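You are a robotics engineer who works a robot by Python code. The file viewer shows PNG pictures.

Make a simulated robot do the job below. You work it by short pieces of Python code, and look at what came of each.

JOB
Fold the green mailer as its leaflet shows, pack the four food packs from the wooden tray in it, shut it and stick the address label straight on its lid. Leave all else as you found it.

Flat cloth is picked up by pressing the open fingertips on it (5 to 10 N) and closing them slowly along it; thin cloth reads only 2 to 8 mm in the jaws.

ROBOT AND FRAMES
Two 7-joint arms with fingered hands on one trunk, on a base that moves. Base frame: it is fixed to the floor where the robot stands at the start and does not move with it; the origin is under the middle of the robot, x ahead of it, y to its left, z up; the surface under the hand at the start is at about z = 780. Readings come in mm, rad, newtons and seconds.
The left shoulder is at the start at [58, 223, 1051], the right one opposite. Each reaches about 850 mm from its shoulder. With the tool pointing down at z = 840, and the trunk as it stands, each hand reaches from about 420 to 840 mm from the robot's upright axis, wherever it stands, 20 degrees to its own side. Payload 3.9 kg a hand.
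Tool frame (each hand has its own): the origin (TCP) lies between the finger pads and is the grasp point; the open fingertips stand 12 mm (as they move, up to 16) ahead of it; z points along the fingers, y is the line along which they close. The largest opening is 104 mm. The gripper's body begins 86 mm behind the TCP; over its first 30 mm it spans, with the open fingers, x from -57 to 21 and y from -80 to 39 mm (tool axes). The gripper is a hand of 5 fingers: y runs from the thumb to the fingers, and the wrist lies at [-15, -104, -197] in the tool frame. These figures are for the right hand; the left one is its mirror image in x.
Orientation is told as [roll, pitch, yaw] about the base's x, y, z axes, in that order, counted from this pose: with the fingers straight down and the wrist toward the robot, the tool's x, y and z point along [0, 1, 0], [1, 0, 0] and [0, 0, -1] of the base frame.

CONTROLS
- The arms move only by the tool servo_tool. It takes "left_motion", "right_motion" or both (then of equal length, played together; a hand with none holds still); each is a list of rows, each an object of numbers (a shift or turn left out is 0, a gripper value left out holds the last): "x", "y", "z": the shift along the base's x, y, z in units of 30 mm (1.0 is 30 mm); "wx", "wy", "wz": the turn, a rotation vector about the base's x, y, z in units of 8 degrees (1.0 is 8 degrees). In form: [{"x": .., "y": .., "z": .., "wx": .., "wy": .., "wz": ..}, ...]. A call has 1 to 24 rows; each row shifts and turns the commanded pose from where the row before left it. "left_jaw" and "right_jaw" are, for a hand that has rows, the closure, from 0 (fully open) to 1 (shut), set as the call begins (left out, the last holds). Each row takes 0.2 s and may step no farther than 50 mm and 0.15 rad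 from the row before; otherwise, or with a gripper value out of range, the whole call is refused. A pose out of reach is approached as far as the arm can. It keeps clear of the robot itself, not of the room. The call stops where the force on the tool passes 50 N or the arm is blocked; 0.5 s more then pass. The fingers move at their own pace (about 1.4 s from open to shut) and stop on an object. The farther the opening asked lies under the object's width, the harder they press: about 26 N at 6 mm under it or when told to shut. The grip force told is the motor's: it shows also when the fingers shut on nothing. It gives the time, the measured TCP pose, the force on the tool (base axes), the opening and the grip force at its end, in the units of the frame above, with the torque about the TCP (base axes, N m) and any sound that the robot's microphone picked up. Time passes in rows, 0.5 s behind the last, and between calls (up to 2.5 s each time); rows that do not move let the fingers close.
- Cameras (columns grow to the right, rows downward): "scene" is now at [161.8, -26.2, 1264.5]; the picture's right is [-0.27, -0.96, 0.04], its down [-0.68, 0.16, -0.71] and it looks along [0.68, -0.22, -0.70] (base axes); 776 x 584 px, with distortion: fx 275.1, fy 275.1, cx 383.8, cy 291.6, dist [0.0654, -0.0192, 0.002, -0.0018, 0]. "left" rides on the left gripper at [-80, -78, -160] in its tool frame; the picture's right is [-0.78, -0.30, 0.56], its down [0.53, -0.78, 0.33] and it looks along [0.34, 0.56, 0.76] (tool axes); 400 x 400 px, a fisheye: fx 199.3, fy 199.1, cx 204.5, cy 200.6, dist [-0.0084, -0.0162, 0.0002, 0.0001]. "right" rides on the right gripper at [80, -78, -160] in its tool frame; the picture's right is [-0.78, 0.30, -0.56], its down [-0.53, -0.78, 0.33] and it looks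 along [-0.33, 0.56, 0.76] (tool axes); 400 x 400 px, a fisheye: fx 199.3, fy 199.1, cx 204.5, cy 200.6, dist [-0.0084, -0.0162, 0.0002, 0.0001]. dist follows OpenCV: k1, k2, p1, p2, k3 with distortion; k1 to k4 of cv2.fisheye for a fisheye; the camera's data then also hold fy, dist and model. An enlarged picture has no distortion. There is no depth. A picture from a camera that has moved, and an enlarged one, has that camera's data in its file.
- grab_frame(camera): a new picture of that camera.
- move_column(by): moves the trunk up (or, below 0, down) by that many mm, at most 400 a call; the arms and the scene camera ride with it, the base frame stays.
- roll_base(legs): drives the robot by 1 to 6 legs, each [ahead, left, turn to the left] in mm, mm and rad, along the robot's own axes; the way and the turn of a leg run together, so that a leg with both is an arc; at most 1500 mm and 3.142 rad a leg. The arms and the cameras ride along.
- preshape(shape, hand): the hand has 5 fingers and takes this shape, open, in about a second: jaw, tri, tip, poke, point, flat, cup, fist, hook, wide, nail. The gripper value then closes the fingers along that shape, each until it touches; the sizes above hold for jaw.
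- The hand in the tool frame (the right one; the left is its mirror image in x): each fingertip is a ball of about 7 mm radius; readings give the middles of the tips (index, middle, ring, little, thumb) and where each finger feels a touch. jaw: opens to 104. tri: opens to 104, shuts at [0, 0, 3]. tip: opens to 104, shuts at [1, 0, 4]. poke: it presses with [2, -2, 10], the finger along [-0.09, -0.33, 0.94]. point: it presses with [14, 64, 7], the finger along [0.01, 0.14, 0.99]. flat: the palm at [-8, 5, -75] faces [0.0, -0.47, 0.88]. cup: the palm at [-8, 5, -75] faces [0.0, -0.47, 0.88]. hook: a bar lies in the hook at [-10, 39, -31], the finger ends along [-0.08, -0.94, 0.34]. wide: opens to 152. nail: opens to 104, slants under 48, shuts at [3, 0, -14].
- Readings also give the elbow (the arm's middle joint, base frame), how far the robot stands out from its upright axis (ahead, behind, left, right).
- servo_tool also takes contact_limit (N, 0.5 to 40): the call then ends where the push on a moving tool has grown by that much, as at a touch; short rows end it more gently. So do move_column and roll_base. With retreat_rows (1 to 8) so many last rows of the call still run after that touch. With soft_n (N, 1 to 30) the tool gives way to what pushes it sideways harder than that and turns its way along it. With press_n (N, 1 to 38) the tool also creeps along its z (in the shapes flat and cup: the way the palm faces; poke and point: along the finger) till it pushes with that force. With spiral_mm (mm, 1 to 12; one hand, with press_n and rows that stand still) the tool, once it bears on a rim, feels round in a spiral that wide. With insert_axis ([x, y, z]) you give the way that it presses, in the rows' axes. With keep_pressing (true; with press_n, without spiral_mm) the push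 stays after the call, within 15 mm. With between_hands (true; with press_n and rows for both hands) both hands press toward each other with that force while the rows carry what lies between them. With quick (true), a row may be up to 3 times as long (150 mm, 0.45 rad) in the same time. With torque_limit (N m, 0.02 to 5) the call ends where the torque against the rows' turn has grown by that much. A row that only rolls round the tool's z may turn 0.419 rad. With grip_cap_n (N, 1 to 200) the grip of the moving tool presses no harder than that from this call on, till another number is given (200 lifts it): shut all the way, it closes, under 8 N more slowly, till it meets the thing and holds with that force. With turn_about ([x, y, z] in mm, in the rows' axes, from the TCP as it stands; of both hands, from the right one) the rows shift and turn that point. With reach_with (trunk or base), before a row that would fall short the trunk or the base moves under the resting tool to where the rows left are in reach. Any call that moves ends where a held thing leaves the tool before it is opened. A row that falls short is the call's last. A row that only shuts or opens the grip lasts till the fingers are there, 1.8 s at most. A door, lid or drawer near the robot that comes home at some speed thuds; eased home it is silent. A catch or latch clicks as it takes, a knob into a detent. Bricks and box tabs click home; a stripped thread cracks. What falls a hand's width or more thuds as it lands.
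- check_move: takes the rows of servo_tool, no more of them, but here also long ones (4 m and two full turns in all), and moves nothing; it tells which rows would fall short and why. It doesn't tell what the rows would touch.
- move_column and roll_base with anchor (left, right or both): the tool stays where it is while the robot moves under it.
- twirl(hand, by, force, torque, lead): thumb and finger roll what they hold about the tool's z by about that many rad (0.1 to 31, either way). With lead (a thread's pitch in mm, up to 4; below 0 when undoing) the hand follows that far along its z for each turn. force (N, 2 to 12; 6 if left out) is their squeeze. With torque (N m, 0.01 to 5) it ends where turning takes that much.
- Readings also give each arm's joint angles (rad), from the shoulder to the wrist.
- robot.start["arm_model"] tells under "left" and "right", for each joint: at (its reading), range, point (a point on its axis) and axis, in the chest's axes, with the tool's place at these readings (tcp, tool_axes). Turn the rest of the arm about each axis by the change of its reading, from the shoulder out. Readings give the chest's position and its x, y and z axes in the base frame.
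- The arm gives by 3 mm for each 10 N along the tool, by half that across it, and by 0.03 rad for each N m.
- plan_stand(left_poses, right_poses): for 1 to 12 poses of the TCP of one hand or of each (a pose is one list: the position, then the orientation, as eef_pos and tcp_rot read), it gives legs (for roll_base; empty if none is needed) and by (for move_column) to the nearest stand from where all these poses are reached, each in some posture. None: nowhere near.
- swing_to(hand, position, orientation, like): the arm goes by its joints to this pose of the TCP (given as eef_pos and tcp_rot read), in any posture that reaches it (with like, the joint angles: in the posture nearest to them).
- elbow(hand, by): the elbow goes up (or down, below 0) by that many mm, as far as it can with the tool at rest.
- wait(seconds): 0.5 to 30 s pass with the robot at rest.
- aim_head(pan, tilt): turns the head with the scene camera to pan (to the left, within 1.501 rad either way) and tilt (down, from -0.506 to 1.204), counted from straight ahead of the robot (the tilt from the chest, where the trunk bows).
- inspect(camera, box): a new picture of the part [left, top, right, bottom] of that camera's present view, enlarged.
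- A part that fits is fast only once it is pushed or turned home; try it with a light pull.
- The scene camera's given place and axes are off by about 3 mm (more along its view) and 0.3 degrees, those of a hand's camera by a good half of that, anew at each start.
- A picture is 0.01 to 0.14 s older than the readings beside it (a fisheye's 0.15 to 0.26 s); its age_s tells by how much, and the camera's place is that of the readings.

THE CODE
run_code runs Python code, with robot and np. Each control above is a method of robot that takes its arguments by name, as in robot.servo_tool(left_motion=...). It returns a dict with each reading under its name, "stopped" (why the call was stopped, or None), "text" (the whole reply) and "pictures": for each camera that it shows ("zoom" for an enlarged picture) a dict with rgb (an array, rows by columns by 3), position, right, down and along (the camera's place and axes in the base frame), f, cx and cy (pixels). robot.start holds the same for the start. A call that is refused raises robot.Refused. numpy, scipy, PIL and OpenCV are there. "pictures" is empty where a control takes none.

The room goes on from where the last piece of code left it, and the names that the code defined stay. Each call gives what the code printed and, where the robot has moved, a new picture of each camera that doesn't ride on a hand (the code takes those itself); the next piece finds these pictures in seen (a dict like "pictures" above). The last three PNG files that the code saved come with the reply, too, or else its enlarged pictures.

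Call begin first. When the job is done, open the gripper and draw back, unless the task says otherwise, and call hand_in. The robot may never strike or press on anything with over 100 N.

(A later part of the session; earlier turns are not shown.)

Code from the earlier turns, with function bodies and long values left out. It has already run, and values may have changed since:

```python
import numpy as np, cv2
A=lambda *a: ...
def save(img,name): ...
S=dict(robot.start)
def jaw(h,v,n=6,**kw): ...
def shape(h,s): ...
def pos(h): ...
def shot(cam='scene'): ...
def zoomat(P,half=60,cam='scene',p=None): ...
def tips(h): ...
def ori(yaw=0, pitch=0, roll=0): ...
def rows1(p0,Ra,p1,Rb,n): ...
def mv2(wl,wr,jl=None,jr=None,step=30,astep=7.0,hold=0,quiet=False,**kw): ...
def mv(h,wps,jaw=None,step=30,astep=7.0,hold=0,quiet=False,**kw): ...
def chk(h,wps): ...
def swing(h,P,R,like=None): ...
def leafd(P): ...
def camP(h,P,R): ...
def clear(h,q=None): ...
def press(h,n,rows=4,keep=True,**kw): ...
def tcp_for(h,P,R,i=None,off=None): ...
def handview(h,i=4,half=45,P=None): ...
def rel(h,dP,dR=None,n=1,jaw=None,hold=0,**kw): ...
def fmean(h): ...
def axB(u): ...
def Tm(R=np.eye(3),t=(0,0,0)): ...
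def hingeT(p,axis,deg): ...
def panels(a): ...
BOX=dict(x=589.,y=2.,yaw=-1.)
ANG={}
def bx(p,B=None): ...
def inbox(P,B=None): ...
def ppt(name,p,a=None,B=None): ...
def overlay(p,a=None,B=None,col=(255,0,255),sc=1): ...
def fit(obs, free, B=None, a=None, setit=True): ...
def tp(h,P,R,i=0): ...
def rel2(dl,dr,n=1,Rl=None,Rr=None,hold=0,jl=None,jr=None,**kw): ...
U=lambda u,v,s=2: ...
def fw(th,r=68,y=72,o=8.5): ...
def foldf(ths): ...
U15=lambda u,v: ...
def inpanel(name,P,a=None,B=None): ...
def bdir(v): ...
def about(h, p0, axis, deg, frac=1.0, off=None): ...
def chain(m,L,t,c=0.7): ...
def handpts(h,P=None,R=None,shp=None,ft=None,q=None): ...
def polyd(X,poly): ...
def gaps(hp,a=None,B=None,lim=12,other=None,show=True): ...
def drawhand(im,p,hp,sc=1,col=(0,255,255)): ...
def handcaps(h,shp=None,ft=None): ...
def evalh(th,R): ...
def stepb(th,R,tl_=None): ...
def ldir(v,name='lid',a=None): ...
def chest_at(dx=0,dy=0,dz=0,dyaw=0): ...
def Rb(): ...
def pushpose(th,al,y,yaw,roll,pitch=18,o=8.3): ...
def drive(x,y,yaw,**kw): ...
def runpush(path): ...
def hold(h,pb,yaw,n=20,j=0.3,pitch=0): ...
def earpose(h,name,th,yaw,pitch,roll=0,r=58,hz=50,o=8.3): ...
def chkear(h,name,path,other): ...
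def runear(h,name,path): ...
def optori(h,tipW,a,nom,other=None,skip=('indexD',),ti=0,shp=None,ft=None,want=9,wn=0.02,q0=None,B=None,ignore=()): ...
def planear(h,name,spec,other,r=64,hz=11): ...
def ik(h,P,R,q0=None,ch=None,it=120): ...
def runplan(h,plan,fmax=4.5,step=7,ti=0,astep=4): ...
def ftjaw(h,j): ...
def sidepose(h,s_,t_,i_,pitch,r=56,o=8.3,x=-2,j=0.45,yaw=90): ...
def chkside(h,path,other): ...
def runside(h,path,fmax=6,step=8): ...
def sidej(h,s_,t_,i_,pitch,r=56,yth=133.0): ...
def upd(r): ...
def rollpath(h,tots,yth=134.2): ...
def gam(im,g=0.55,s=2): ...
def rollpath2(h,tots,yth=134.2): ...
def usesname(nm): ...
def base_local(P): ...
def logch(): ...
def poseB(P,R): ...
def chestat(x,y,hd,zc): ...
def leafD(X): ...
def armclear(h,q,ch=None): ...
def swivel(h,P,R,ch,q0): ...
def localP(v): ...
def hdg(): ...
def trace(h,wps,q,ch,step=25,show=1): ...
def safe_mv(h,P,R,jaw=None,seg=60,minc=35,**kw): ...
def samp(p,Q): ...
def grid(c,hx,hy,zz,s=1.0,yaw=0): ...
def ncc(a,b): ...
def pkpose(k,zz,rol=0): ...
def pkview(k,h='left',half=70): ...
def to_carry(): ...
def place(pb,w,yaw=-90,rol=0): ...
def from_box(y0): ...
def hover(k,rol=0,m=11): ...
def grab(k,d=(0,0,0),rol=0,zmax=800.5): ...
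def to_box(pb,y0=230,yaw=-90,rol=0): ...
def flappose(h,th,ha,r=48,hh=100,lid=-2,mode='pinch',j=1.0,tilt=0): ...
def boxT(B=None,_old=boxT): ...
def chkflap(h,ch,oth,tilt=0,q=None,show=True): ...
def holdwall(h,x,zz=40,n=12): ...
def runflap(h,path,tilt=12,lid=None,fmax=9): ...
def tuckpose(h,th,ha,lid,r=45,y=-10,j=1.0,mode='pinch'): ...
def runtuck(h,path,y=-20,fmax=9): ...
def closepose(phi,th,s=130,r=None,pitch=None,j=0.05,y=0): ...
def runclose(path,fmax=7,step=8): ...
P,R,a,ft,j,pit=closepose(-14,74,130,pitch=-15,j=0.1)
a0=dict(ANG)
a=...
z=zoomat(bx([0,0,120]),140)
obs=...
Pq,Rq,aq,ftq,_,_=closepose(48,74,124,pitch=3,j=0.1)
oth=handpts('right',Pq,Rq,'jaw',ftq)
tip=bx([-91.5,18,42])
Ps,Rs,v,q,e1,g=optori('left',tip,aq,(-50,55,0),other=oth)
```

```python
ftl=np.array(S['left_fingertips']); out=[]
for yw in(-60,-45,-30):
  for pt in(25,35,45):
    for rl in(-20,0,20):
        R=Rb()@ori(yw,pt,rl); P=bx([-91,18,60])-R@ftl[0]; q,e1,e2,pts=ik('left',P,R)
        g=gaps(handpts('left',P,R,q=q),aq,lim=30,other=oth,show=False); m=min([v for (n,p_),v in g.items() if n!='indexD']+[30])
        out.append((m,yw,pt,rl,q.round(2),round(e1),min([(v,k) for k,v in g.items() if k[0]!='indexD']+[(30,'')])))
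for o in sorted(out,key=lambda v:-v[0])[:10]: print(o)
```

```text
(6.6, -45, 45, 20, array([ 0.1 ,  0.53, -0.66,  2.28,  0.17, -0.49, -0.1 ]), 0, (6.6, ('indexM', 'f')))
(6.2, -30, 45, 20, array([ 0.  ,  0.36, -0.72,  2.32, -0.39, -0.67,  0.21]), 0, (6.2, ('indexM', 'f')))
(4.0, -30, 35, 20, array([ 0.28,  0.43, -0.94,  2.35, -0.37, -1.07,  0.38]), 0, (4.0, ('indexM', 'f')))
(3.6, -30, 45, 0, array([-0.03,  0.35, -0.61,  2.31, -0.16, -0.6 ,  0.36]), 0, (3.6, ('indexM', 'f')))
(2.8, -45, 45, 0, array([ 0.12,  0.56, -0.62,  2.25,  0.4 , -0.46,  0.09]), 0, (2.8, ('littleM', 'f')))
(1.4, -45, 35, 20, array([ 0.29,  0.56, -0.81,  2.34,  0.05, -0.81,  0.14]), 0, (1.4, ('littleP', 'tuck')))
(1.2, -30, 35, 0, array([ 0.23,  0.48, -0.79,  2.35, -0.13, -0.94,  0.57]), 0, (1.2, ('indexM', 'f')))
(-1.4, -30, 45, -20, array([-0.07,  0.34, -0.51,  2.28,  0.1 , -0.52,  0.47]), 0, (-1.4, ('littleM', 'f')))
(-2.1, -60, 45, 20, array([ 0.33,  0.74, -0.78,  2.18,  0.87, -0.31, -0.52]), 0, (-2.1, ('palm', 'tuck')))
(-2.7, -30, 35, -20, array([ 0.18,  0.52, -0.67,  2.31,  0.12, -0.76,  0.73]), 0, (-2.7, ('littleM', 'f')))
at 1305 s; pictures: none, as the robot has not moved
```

```python
Rs=Rb()@ori(-45,48,15); Ps=bx([-91.5,16,56])-Rs@ftl[0]
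r=chk('left',[(Ps+A(-50,110,60),Rb()@ori(-60,35,10)),(Ps+A(-30,10,10),Rs),(Ps,Rs)])
mv('left',[(Ps+A(-50,110,60),Rb()@ori(-60,35,10)),(Ps+A(-30,10,10),Rs)],step=25)
mv('left',[(Ps,Rs)],step=5,contact_limit=1.5,hold=2); print(S['left_touch'],inbox(tips('left')[0]))
ok,a=runclose([dict(phi=17,th=73,s=127,pitch=-6,j=0.1),dict(phi=24,th=73,s=127,pitch=-5,j=0.1),dict(phi=31,th=73,s=126,pitch=-3,j=0.1)],fmax=5)
print(fmean('left').round(1),S['left_touch'])
z=zoomat(bx([0,0,100]),140); save(overlay(z,a,sc=2),'a.png')
```

```text
every row is in reach
left fingertips at the last pose, as now bent (base frame): [[403.0, 150.0, 837.0], [384.0, 186.0, 867.0], [392.0, 201.0, 874.0], [400.0, 211.0, 878.0], [373.0, 170.0, 861.0]]
left pos [338.7 163.6 848.5] ypr [-47.6  47.6  15.2] F [0.4 0.5 0.4] w 0.0 ff 0.1 poke q [-0.02  0.58 -0.61  2.35  0.21 -0.4  -0.07] elb [ -1. 544. 831.]
left pos [368.5 154.1 837.1] ypr [-47.4  47.9  14.8] F [ 0.5  0.6 -0.6] w 0.0 ff 0.0 poke q [ 0.08  0.55 -0.64  2.25  0.25 -0.37 -0.07] elb [ 27. 534. 829.]
None [-92.16  16.35  53.59]
(17, 73) err 1.1 F [ 1.5  0.3 -0.4] w 94.1 [0] [ 2.13  0.34 -1.85  1.77  1.43 -1.29  1.48]
(24, 73) err 2.0 F [ 1.6 -0.1  0.3] w 92.7 [0, 1] [ 2.13  0.34 -1.86  1.83  1.4  -1.31  1.55]
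(31, 73) err 0.9 F [ 1.7 -0.3  2.1] w 93.8 [0, 1] [ 2.13  0.35 -1.87  1.92  1.34 -1.31  1.65]
[0.1 0.2 0.1] None
at 1315 s; pictures: scene, a.png
```

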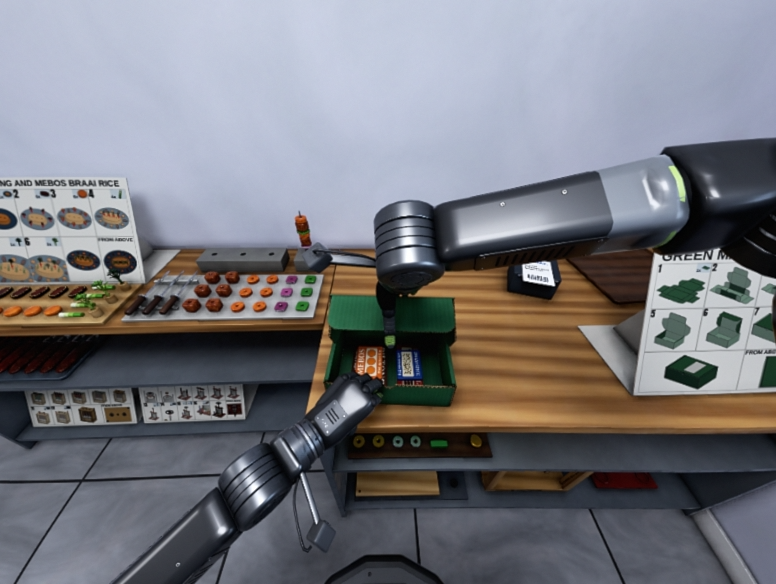

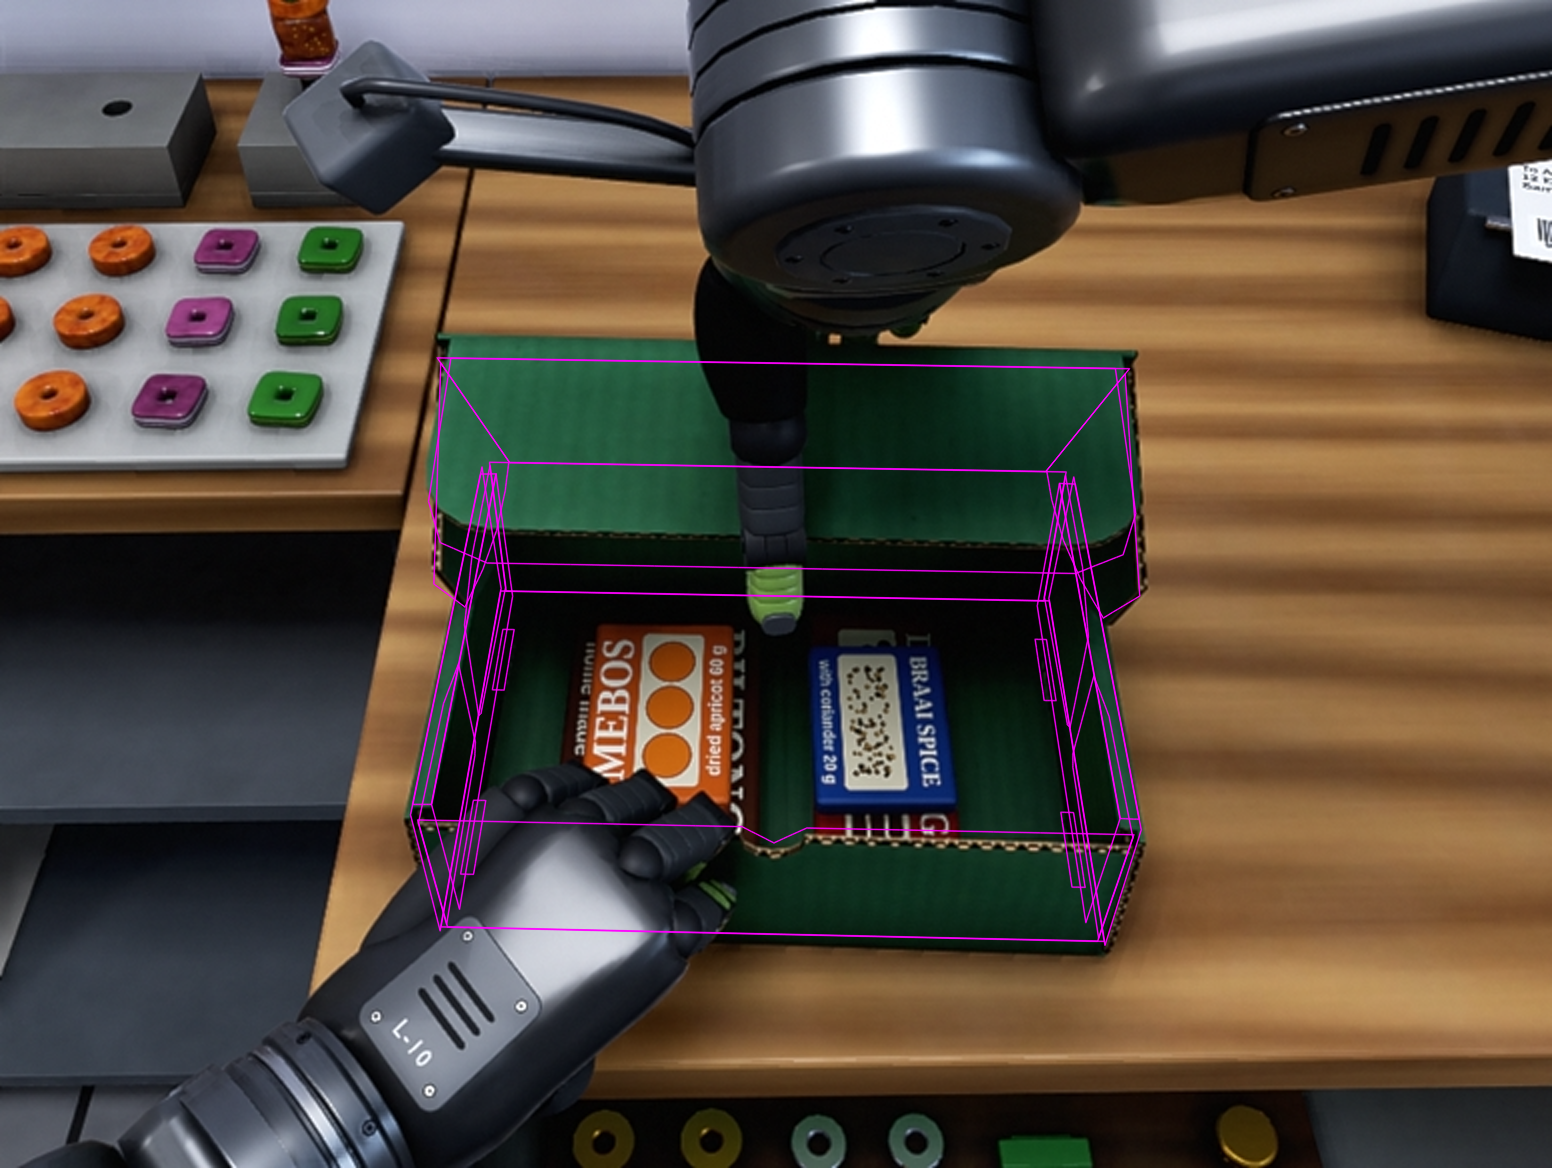

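```python
BOX.update(x=457.5,yaw=-2.6)
ok,a=runclose([dict(phi=36,th=73,s=126,pitch=-2,j=0.1),dict(phi=43,th=73,s=125,pitch=0,j=0.15)],fmax=6)
print(fmean('left').round(1),S['left_touch'])
z=zoomat(bx([0,0,100]),110); zz=dict(z); zz['rgb']=gam(z['rgb'],0.75,1); save(overlay(zz,a,sc=2),'a.png')
```

```text
(36, 73) err 2.0 F [ 2.4 -0.6  0.3] w 93.4 [0, 1] [ 2.15  0.34 -1.89  1.98  1.31 -1.31  1.72]
(43, 73) err 2.3 F [1.7 0.2 1.9] w 91.9 [0, 1, 2, 4] [ 2.14  0.34 -1.9   2.05  1.25 -1.32  1.8 ]
[-1.8  0.4 -0.1] [[2.5, 2.8, 8.9], None, None, None, None]
at 1317 s; pictures: scene, a.png
```

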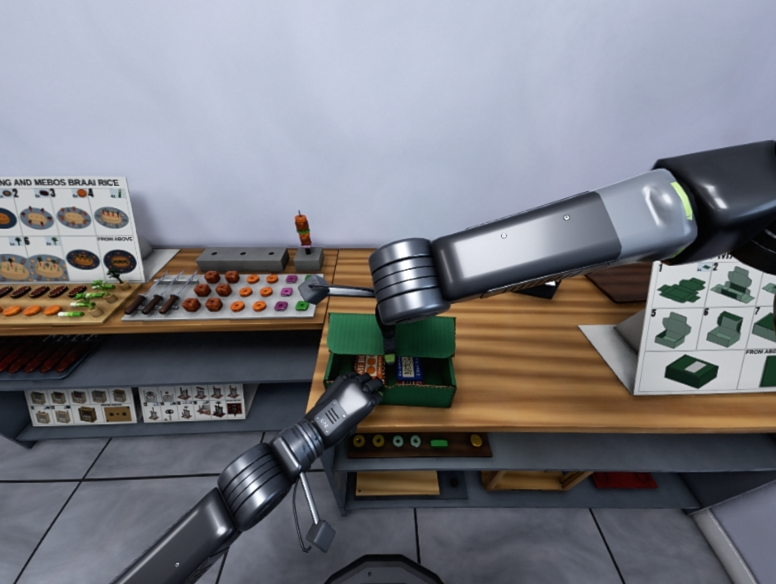

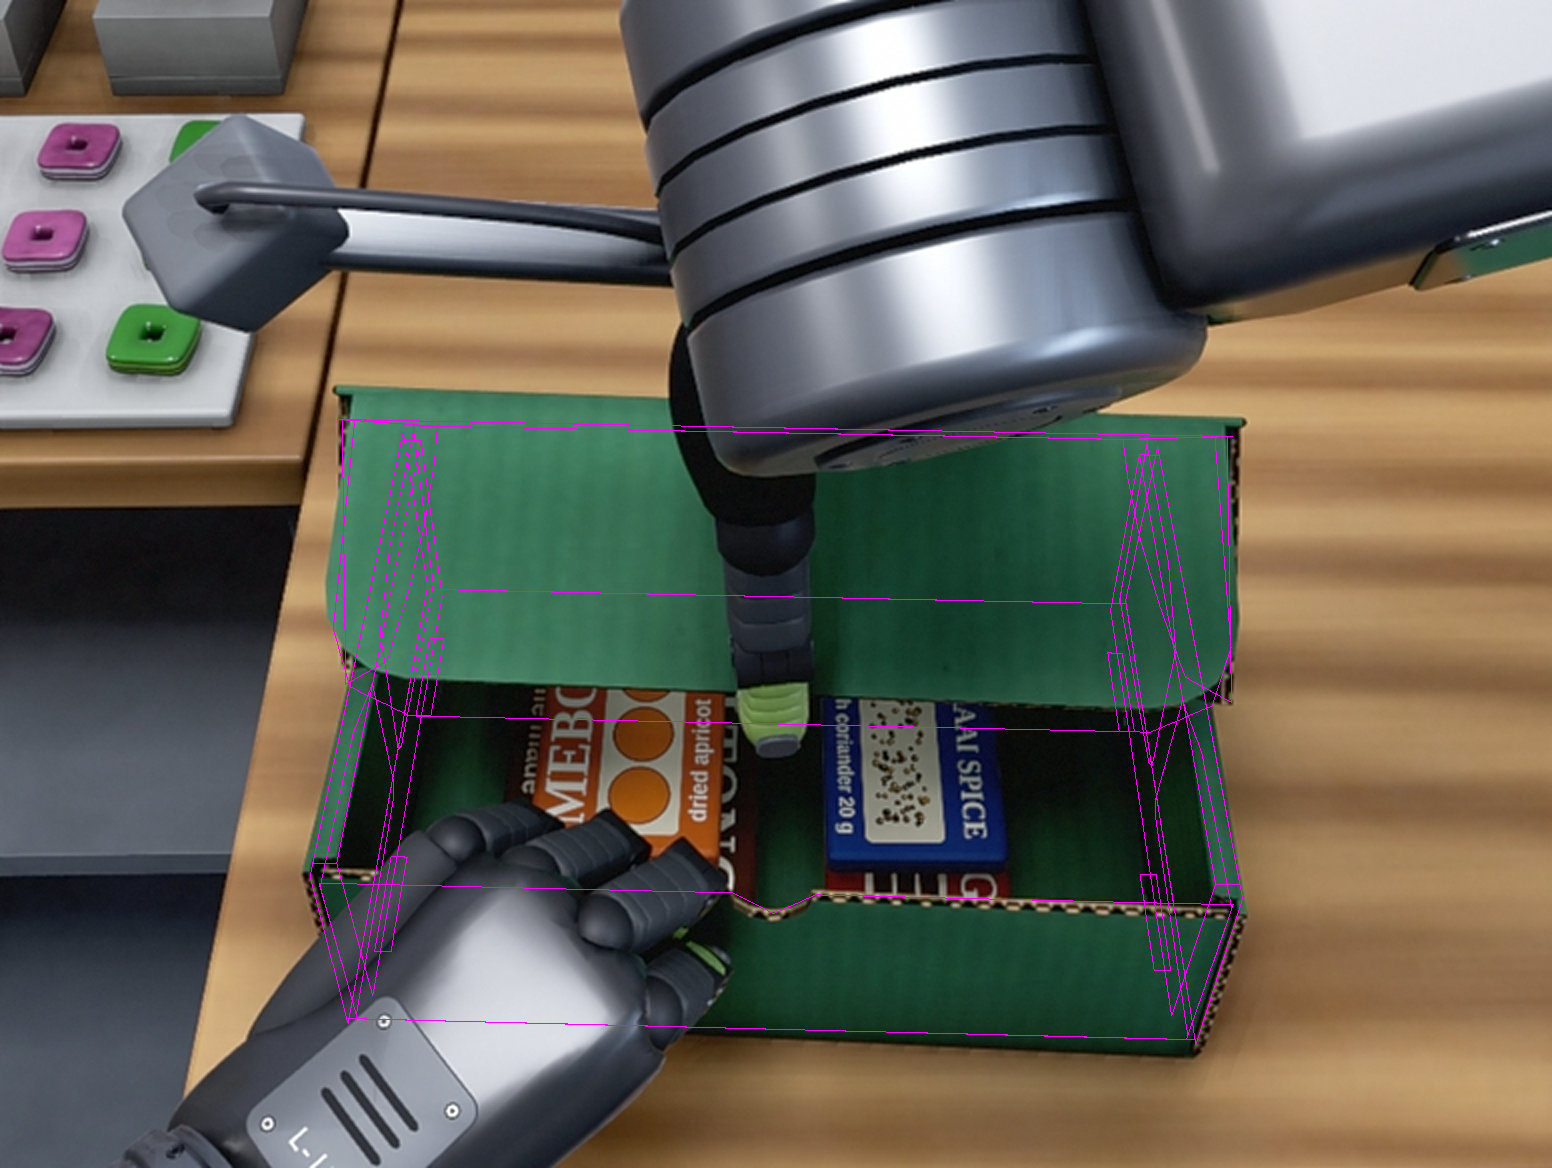

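```python
pl=shot('left'); pr=shot('right')
zl=zoomat(bx([10,-60,90]),70,'left',pl); zr=zoomat(bx([10,60,90]),80,'right',pr)
zs1=zoomat(bx([0,-115,90]),35); zs2=zoomat(bx([0,115,90]),35)
save(np.hstack([gam(zl['rgb'],0.6,2),gam(zr['rgb'],0.6,2)]),'a.png'); save(np.hstack([gam(zs2['rgb'],0.6,1),gam(zs1['rgb'],0.6,1)]),'b.png')
```

```text
at 1317 s; pictures: a.png, b.png
```

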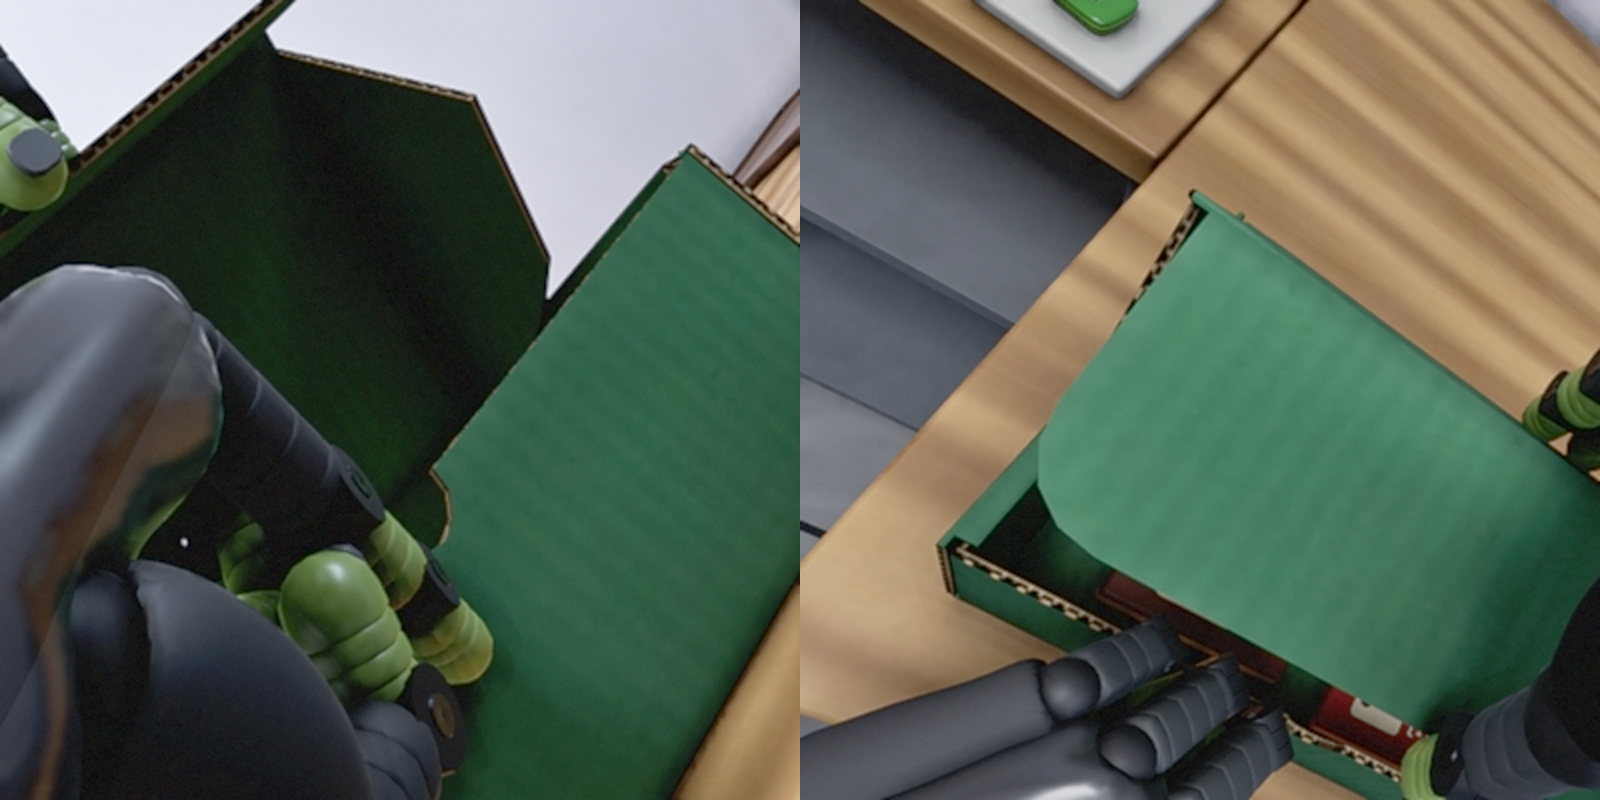

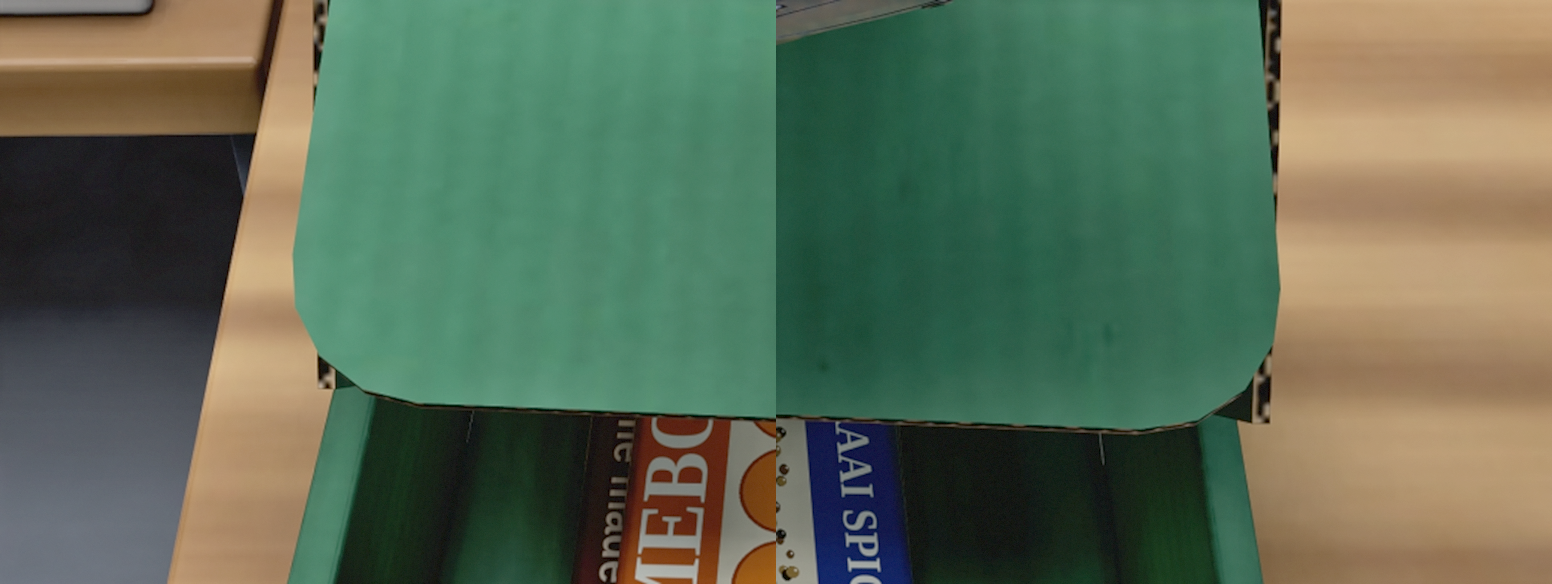

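```python
ANG.update(lid=43)
obs=[(z,'f',(-158.5,121.5),U(318,872)),(z,'f',(-158.5,-121.5),U(1238,914)),(z,'floor',(-81,-124,-1),U(1198,1054)),(z,'lid',(313,113),U(336,389)),(z,'lid',(313,-113),U(1244,422)),(z,'tuck',(386.5,88),U(405,677)),(z,'tuck',(386.5,-88),U(1165,708))]
fit(obs,['x','y','yaw','lid','tuck'])
print('tips',[inpanel('lid',t).round(1) for t in tips('right')[:2]], inpanel('tuck',tips('right')[4]).round(1))
```

```text
{'x': np.float64(456.9), 'y': np.float64(127.9), 'yaw': np.float64(-3.8), 'lid': np.float64(45.0), 'tuck': np.float64(67.0)} res [ 1.5  1.7 -1.3  0.4 -0.5  0.2  4.7  1.5 -1.7  0.4  0.1 -0.4 -2.5 -1.1]
tips [array([283.5,   7.2,  -6.1]), array([284.3,  -9.2,  -5.7])] [392.1  -0.7  -6.5]
at 1317 s; pictures: none, as the robot has not moved
```

```python
path=[dict(phi=42,th=60,s=125,r=76),dict(phi=42,th=57,s=125,r=68),dict(phi=43,th=57,s=125,r=60),dict(phi=44,th=62,s=124,r=53),dict(phi=45,th=74,s=124,r=52),dict(phi=47,th=87,s=123,r=52)]
for c in path: print(np.round(closepose(**c)[4:],2),end=' ')
ok,a=runclose(path,fmax=6,step=5)
print(fmean('left').round(1),S['left_touch'])
z=zoomat(bx([0,0,100]),110); zz=dict(z); zz['rgb']=gam(z['rgb'],0.75,1); save(overlay(zz,a,sc=2),'a.png')
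```

```text
[ 0.16 -4.09] [ 0.23 -7.62] [ 0.3  -8.18] [ 0.36 -5.99] [0.4  2.45] [ 0.44 12.35]    > stopped in row 5 (right hand): the held thing left the tool; the commanded pose is now the measured one
STOPPED: stopped in row 5 (right hand): the held thing left the tool; the commanded pose is now the measured one
(42, 60) err 1.9 F [1.5 0.7 1. ] w 87.3 [0, 1] [ 2.13  0.34 -1.88  1.98  1.34 -1.32  1.73]
(42, 57) err 1.7 F [ 1.2 -0.3  0.3] w 80.6 [0, 1] [ 2.13  0.34 -1.86  1.92  1.41 -1.32  1.65]
(43, 57) err 1.2 F [1.4 0.3 0.4] w 70.1 [0, 1] [ 2.12  0.35 -1.86  1.91  1.42 -1.32  1.63]
(44, 62) err 2.0 F [ 0.6 -0.   1.2] w 63.6 [0, 1, 4] [ 2.12  0.34 -1.88  1.93  1.37 -1.31  1.67]
(45, 74) err 1.2 F [-0.2 -0.5  1.2] w 60.0 [4] [ 2.12  0.32 -1.92  2.04  1.19 -1.34  1.84]
(47, 87) err 2.5 F [-1.6 -0.1  2.6] w 52.8 [4] [ 2.12  0.27 -1.99  2.14  0.96 -1.41  2.04]
[-0.2  0.  -0.2] None
at 1328 s; pictures: scene, a.png
```

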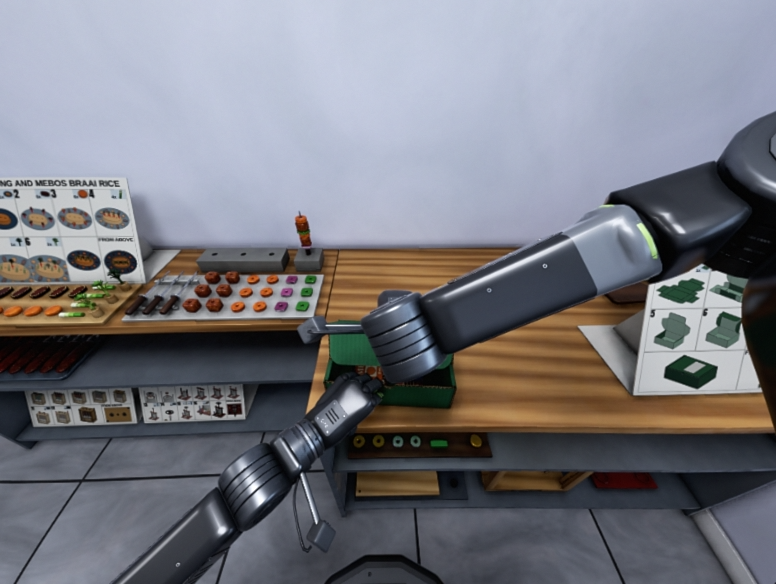

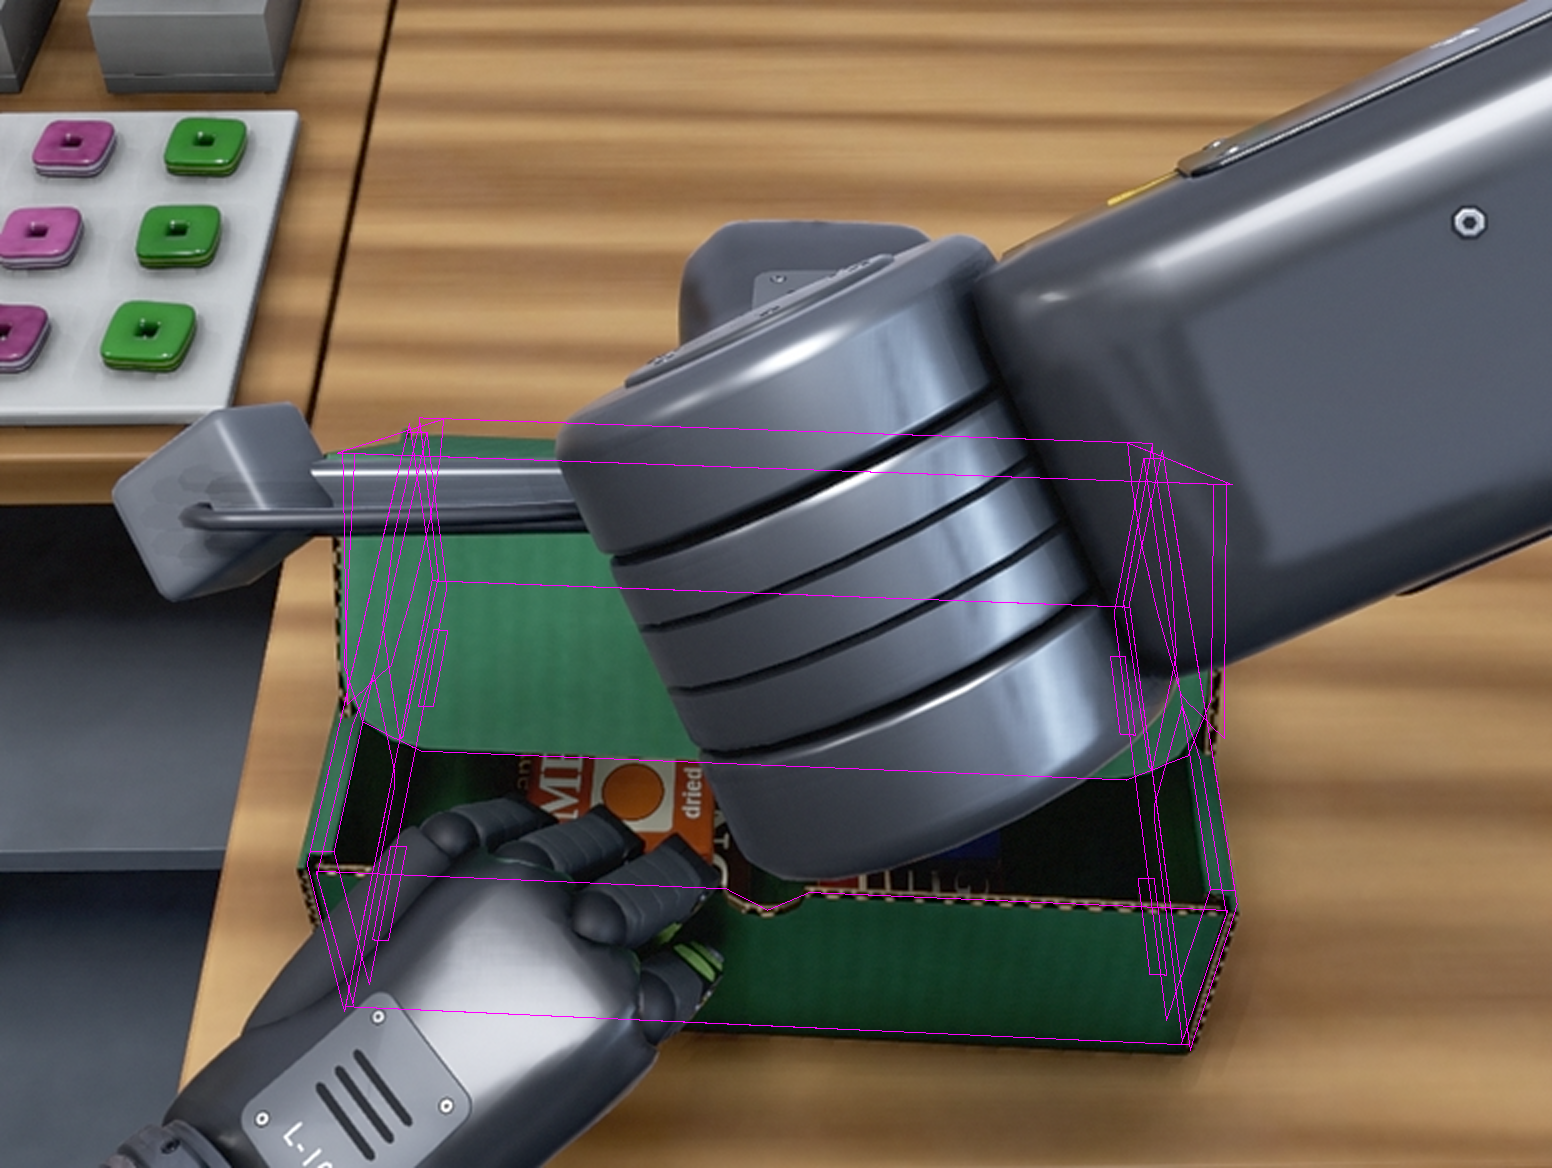

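```python
ANG.update(lid=51,tuck=87); oth=handpts('right',q=S['right_joint angles']); out=[]
for yw in(-130,-115,-100,-85):
  for pt in(0,15,30):
    for rl in(-25,-10,5):
        R=Rb()@ori(yw,pt,rl); P=bx([93,40,55])-R@ftl[0]; q,e1,e2,pts=ik('left',P,R,[1.2,0.6,-0.9,1.2,1.7,-1.3,-1.0])
        g=gaps(handpts('left',P,R,q=q),ANG,lim=30,other=oth,show=False); m=min([v for (n,p_),v in g.items() if n!='indexD']+[30])
        out.append((m,yw,pt,rl,q.round(2),round(e1),min([(v,k) for k,v in g.items() if k[0]!='indexD']+[(30,'')])))
for o in sorted([o for o in out if o[5]<1],key=lambda v:-v[0])[:10]: print(o)
```

```text
(-3.6, -100, 30, 5, array([ 1.23,  0.17, -0.82,  0.55,  1.96, -1.5 , -1.69]), 0, (-3.6, ('indexM', 'b')))
(-5.0, -100, 15, 5, array([ 1.25,  0.22, -0.93,  0.79,  1.79, -1.41, -1.46]), 0, (-5.0, ('thumbP', 'b')))
(-5.3, -85, 30, -25, array([ 1.32,  0.06, -0.81,  0.2 ,  1.99, -1.54, -1.31]), 0, (-5.3, ('thumbP', 'b')))
(-5.9, -85, 0, -10, array([ 1.37,  0.12, -1.06,  0.67,  1.66, -1.44, -1.04]), 0, (-5.9, ('thumbP', 'b')))
(-6.9, -100, 0, 5, array([ 1.32,  0.21, -1.06,  0.9 ,  1.61, -1.39, -1.27]), 0, (-6.9, ('thumbP', 'b')))
(-7.2, -85, 15, -10, array([ 1.25,  0.21, -0.93,  0.75,  1.8 , -1.37, -1.13]), 0, (-7.2, ('thumbP', 'b')))
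(-7.9, -115, 0, 5, array([ 1.39,  0.08, -1.07,  0.62,  1.67, -1.55, -1.62]), 0, (-7.9, ('indexM', 'b')))
(-8.3, -85, 30, -10, array([ 1.14,  0.25, -0.81,  0.76,  1.96, -1.32, -1.27]), 0, (-8.3, ('thumbP', 'b')))
(-8.9, -85, 0, 5, array([ 1.28,  0.3 , -1.07,  1.11,  1.51, -1.24, -0.92]), 0, (-8.9, ('thumbP', 'lid')))
(-9.4, -85, 15, 5, array([ 1.16,  0.35, -0.93,  1.11,  1.68, -1.17, -1.12]), 0, (-9.4, ('thumbP', 'lid')))
at 1328 s; pictures: none, as the robot has not moved
```

```python
for yw,pt,rl in((-90,0,0),(-90,0,-6),(-95,0,-6),(-95,8,-8),(-90,8,-10)):
    R=Rb()@ori(yw,pt,rl); P=bx([100,40,36]); q,e1,e2,pts=ik('left',P,R,[1.2,0.6,-0.9,1.2,1.7,-1.3,-1.0])
    print(yw,pt,rl,q.round(2),round(e1),gaps(handpts('left',P,R,'jaw',ftjaw('left',0.6),q=q),ANG,lim=14,other=oth))
```

```text
-90 0 0 [ 1.3   0.18 -1.07  0.84  1.59 -1.33 -1.12] 0 indexP-b:0.7, indexP-lid:0.7, indexM-b:1.7, indexD-b:3.1, indexM-lid:4.2, thumbP-b:4.3, thumbP-lid:4.3, thumbC-b:6.3, thumbC-lid:6.3
-90 0 -6 [ 1.35  0.09 -1.06  0.62  1.64 -1.42 -1.19] 0 indexD-b:3.1, indexM-b:3.5, indexP-b:4.4, indexP-lid:5.0, indexM-lid:6.9, thumbP-b:8.0, thumbP-lid:8.8, thumbD-b:8.9, thumbC-b:10.9
-95 0 -6 [ 1.38  0.03 -1.07  0.48  1.66 -1.48 -1.33] 0 indexM-b:0.5, indexD-b:0.7, indexP-b:1.1, indexP-lid:1.9, indexM-lid:4.2, thumbP-b:11.1, thumbD-b:11.4, thumbP-lid:12.3
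-95 8 -8 [ 1.39 -0.   -1.    0.32  1.75 -1.51 -1.45] 0 indexD-b:0.9, indexM-b:1.4, indexP-b:3.0, indexP-lid:3.2, indexM-lid:4.0, thumbD-b:10.9, thumbP-b:11.8, thumbC-b:13.9, thumbC-lid:13.9
-90 8 -10 [ 1.35  0.06 -1.    0.44  1.75 -1.46 -1.3 ] 0 indexD-b:3.3, indexM-b:4.8, indexP-b:7.3, indexP-lid:7.5, thumbD-b:8.3, indexM-lid:8.3, thumbP-b:9.0, thumbC-b:11.2, thumbC-lid:11.2
at 1328 s; pictures: none, as the robot has not moved
```

```python
mv('left',[(Ps+A(-30,15,5),Rs),(Ps+A(-50,130,50),Rb()@ori(-60,35,10))],step=20,quiet=True)
Rk_=Rb()@ori(-90,0,-4)
mv('left',[(bx([-60,270,130]),Rb()@ori(-85,5,0))],step=30); shape('left','jaw')
r=chk('left',[(bx([108,220,115]),Rk_),(bx([110,30,110]),Rk_),(bx([108,30,36]),Rk_),(bx([97,30,36]),Rk_)])
mv('left',[(bx([108,220,115]),Rk_)],jaw=0.6,step=25,quiet=True); mv('left',[(bx([110,30,110]),Rk_)],step=15,contact_limit=3,quiet=True)
mv('left',[(bx([109,30,36]),Rk_)],step=10,contact_limit=2); mv('left',[(bx([95,30,36]),Rk_)],step=1.5,contact_limit=1.2,hold=2); print(S['left_touch'],inbox(tips('left')[0]))
print(fmean('right').round(1),S['right_touch'])
pl=shot('left'); zl=zoomat(bx([0,20,90]),110,'left',pl); save(overlay(dict(zl,rgb=gam(zl['rgb'],0.7,1)),sc=2.5),'a.png')
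```

```text
> stopped in row 6 (right hand): the held thing left the tool; the commanded pose is now the measured one
STOPPED: stopped in row 6 (right hand): the held thing left the tool; the commanded pose is now the measured one
left pos [415.6 401.3 910.8] ypr [-89.    4.7   0.1] F [0.7 0.3 0.3] w 0.0 ff 0.1 poke q [ 0.91  0.96 -0.54  1.72  1.82 -1.56 -0.94] elb [171. 635. 989.]
every row is in reach
left fingertips at the last pose, as now bent (base frame): [[565.0, 62.0, 817.0], [581.0, 58.0, 815.0], [597.0, 56.0, 817.0], [616.0, 55.0, 832.0], [600.0, 172.0, 817.0]]
left pos [567.1 150.5 817.6] ypr [-93.5  -0.1  -4.1] F [-0.4 -0.1 -0.2] w 42.4 ff 0.0 jaw q [ 1.3   0.05 -0.86  0.65  1.43 -1.45 -1.17] elb [ 322.  371. 1005.]
left pos [555.1 152.1 818.5] ypr [-94.   -0.1  -4. ] F [0.1 0.2 0.1] w 42.4 ff 0.0 jaw q [ 1.26  0.1  -0.86  0.78  1.42 -1.46 -1.11] elb [317. 387. 992.]
None [90.36  3.45 33.95]
[-1.4  0.1  1.7] [None, None, None, None, [-0.4, -33.2, 7.9]]
at 1353 s; pictures: scene, a.png
```

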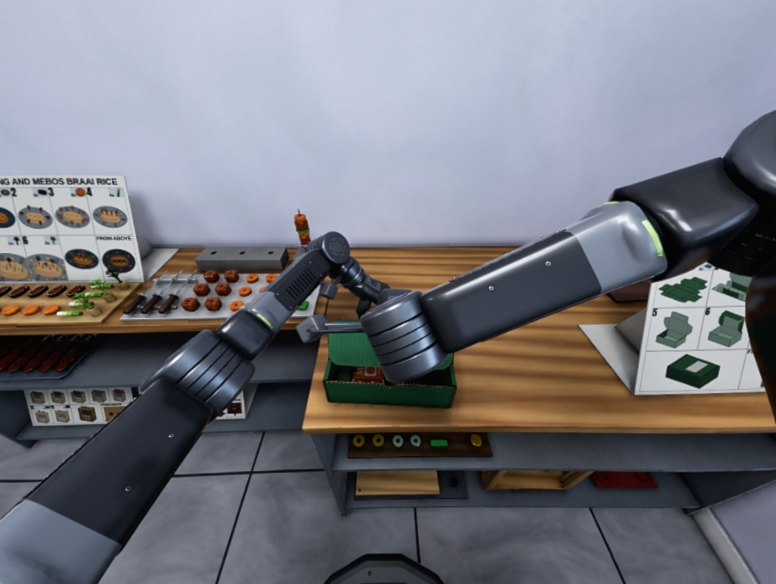

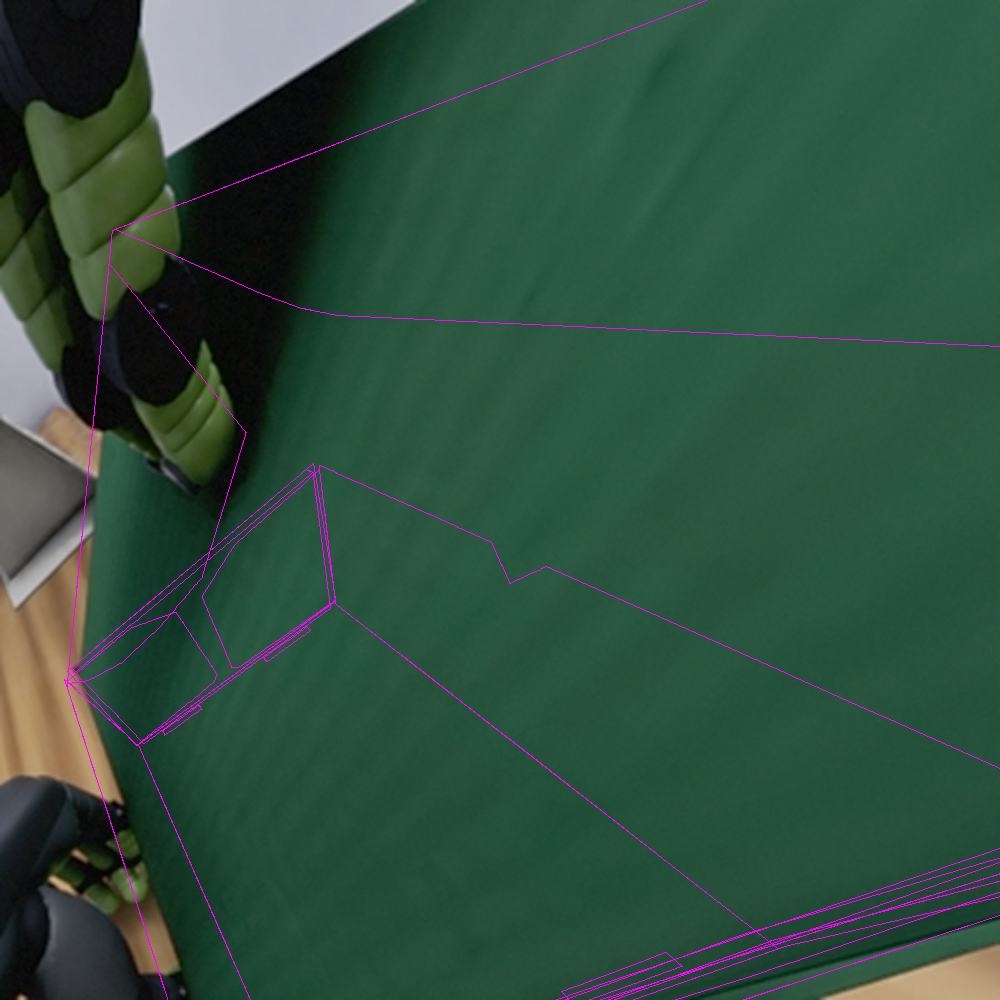

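```python
for k in range(7):
    rel('left',Rb()@A(-1,0,0),n=1,hold=1)
    print(k,inbox(tips('left')[0]).round(1),S['left_touch'],fmean('left').round(1))
    if S['left_touch']: break
print('right thumb',inbox(tips('right')[4]).round(1),'index',inbox(tips('right')[0]).round(1),fmean('right').round(1))
pr=shot('right'); zr=zoomat(bx([-50,20,110]),75,'right',pr); save(overlay(dict(zr,rgb=gam(zr['rgb'],0.7,1)),sc=2.5),'a.png')
```

```text
0 [88.   3.7 33.9] None [-0.5  0.  -0.7]
1 [88.   3.5 33.4] None [-0.4 -1.3  0.2]
2 [85.7  3.2 33.8] [[-16.9, 41.2, -35.7], None, None, None, None] [ 1.  -0.2  0.1]
right thumb [-70.9   0.8 152.5] index [ -0.    6.8 166.6] [-1.8  0.4  1.6]
at 1355 s; pictures: scene, a.png
```

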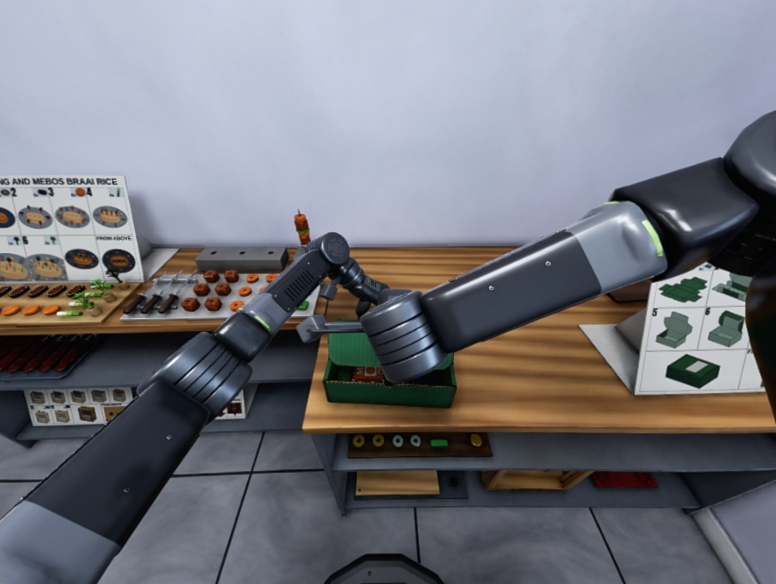

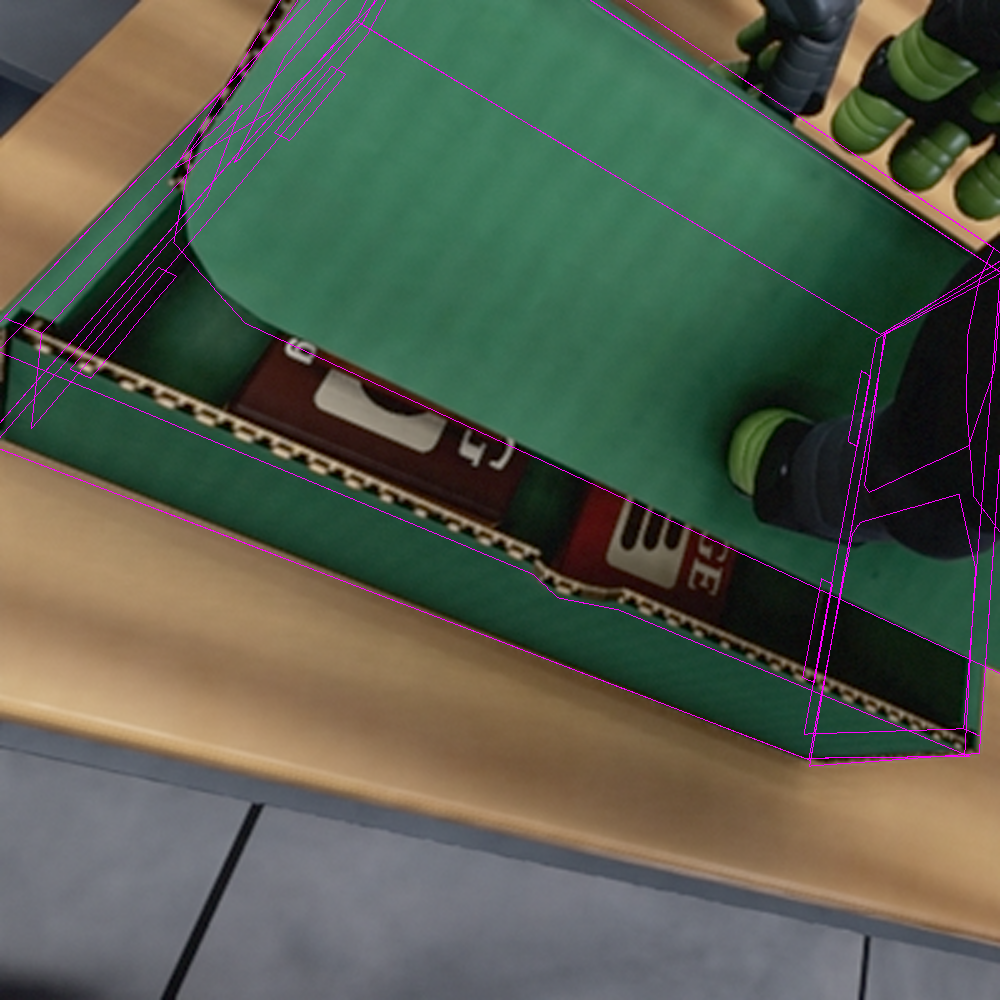

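```python
U25=lambda u,v:(np.array([u,v])+0.5)/2.5-0.5
ANG.update(b=90,f=90,lid=46,tuck=90)
z=zoomat(bx([-20,70,110]),70)
zr2=zoomat(bx([-30,100,140]),75,'right',shot('right'))
save(gam(z['rgb'],0.7,2),'a.png'); save(gam(zr2['rgb'],0.7,2.5),'b.png')
```

```text
at 1355 s; pictures: a.png, b.png
```

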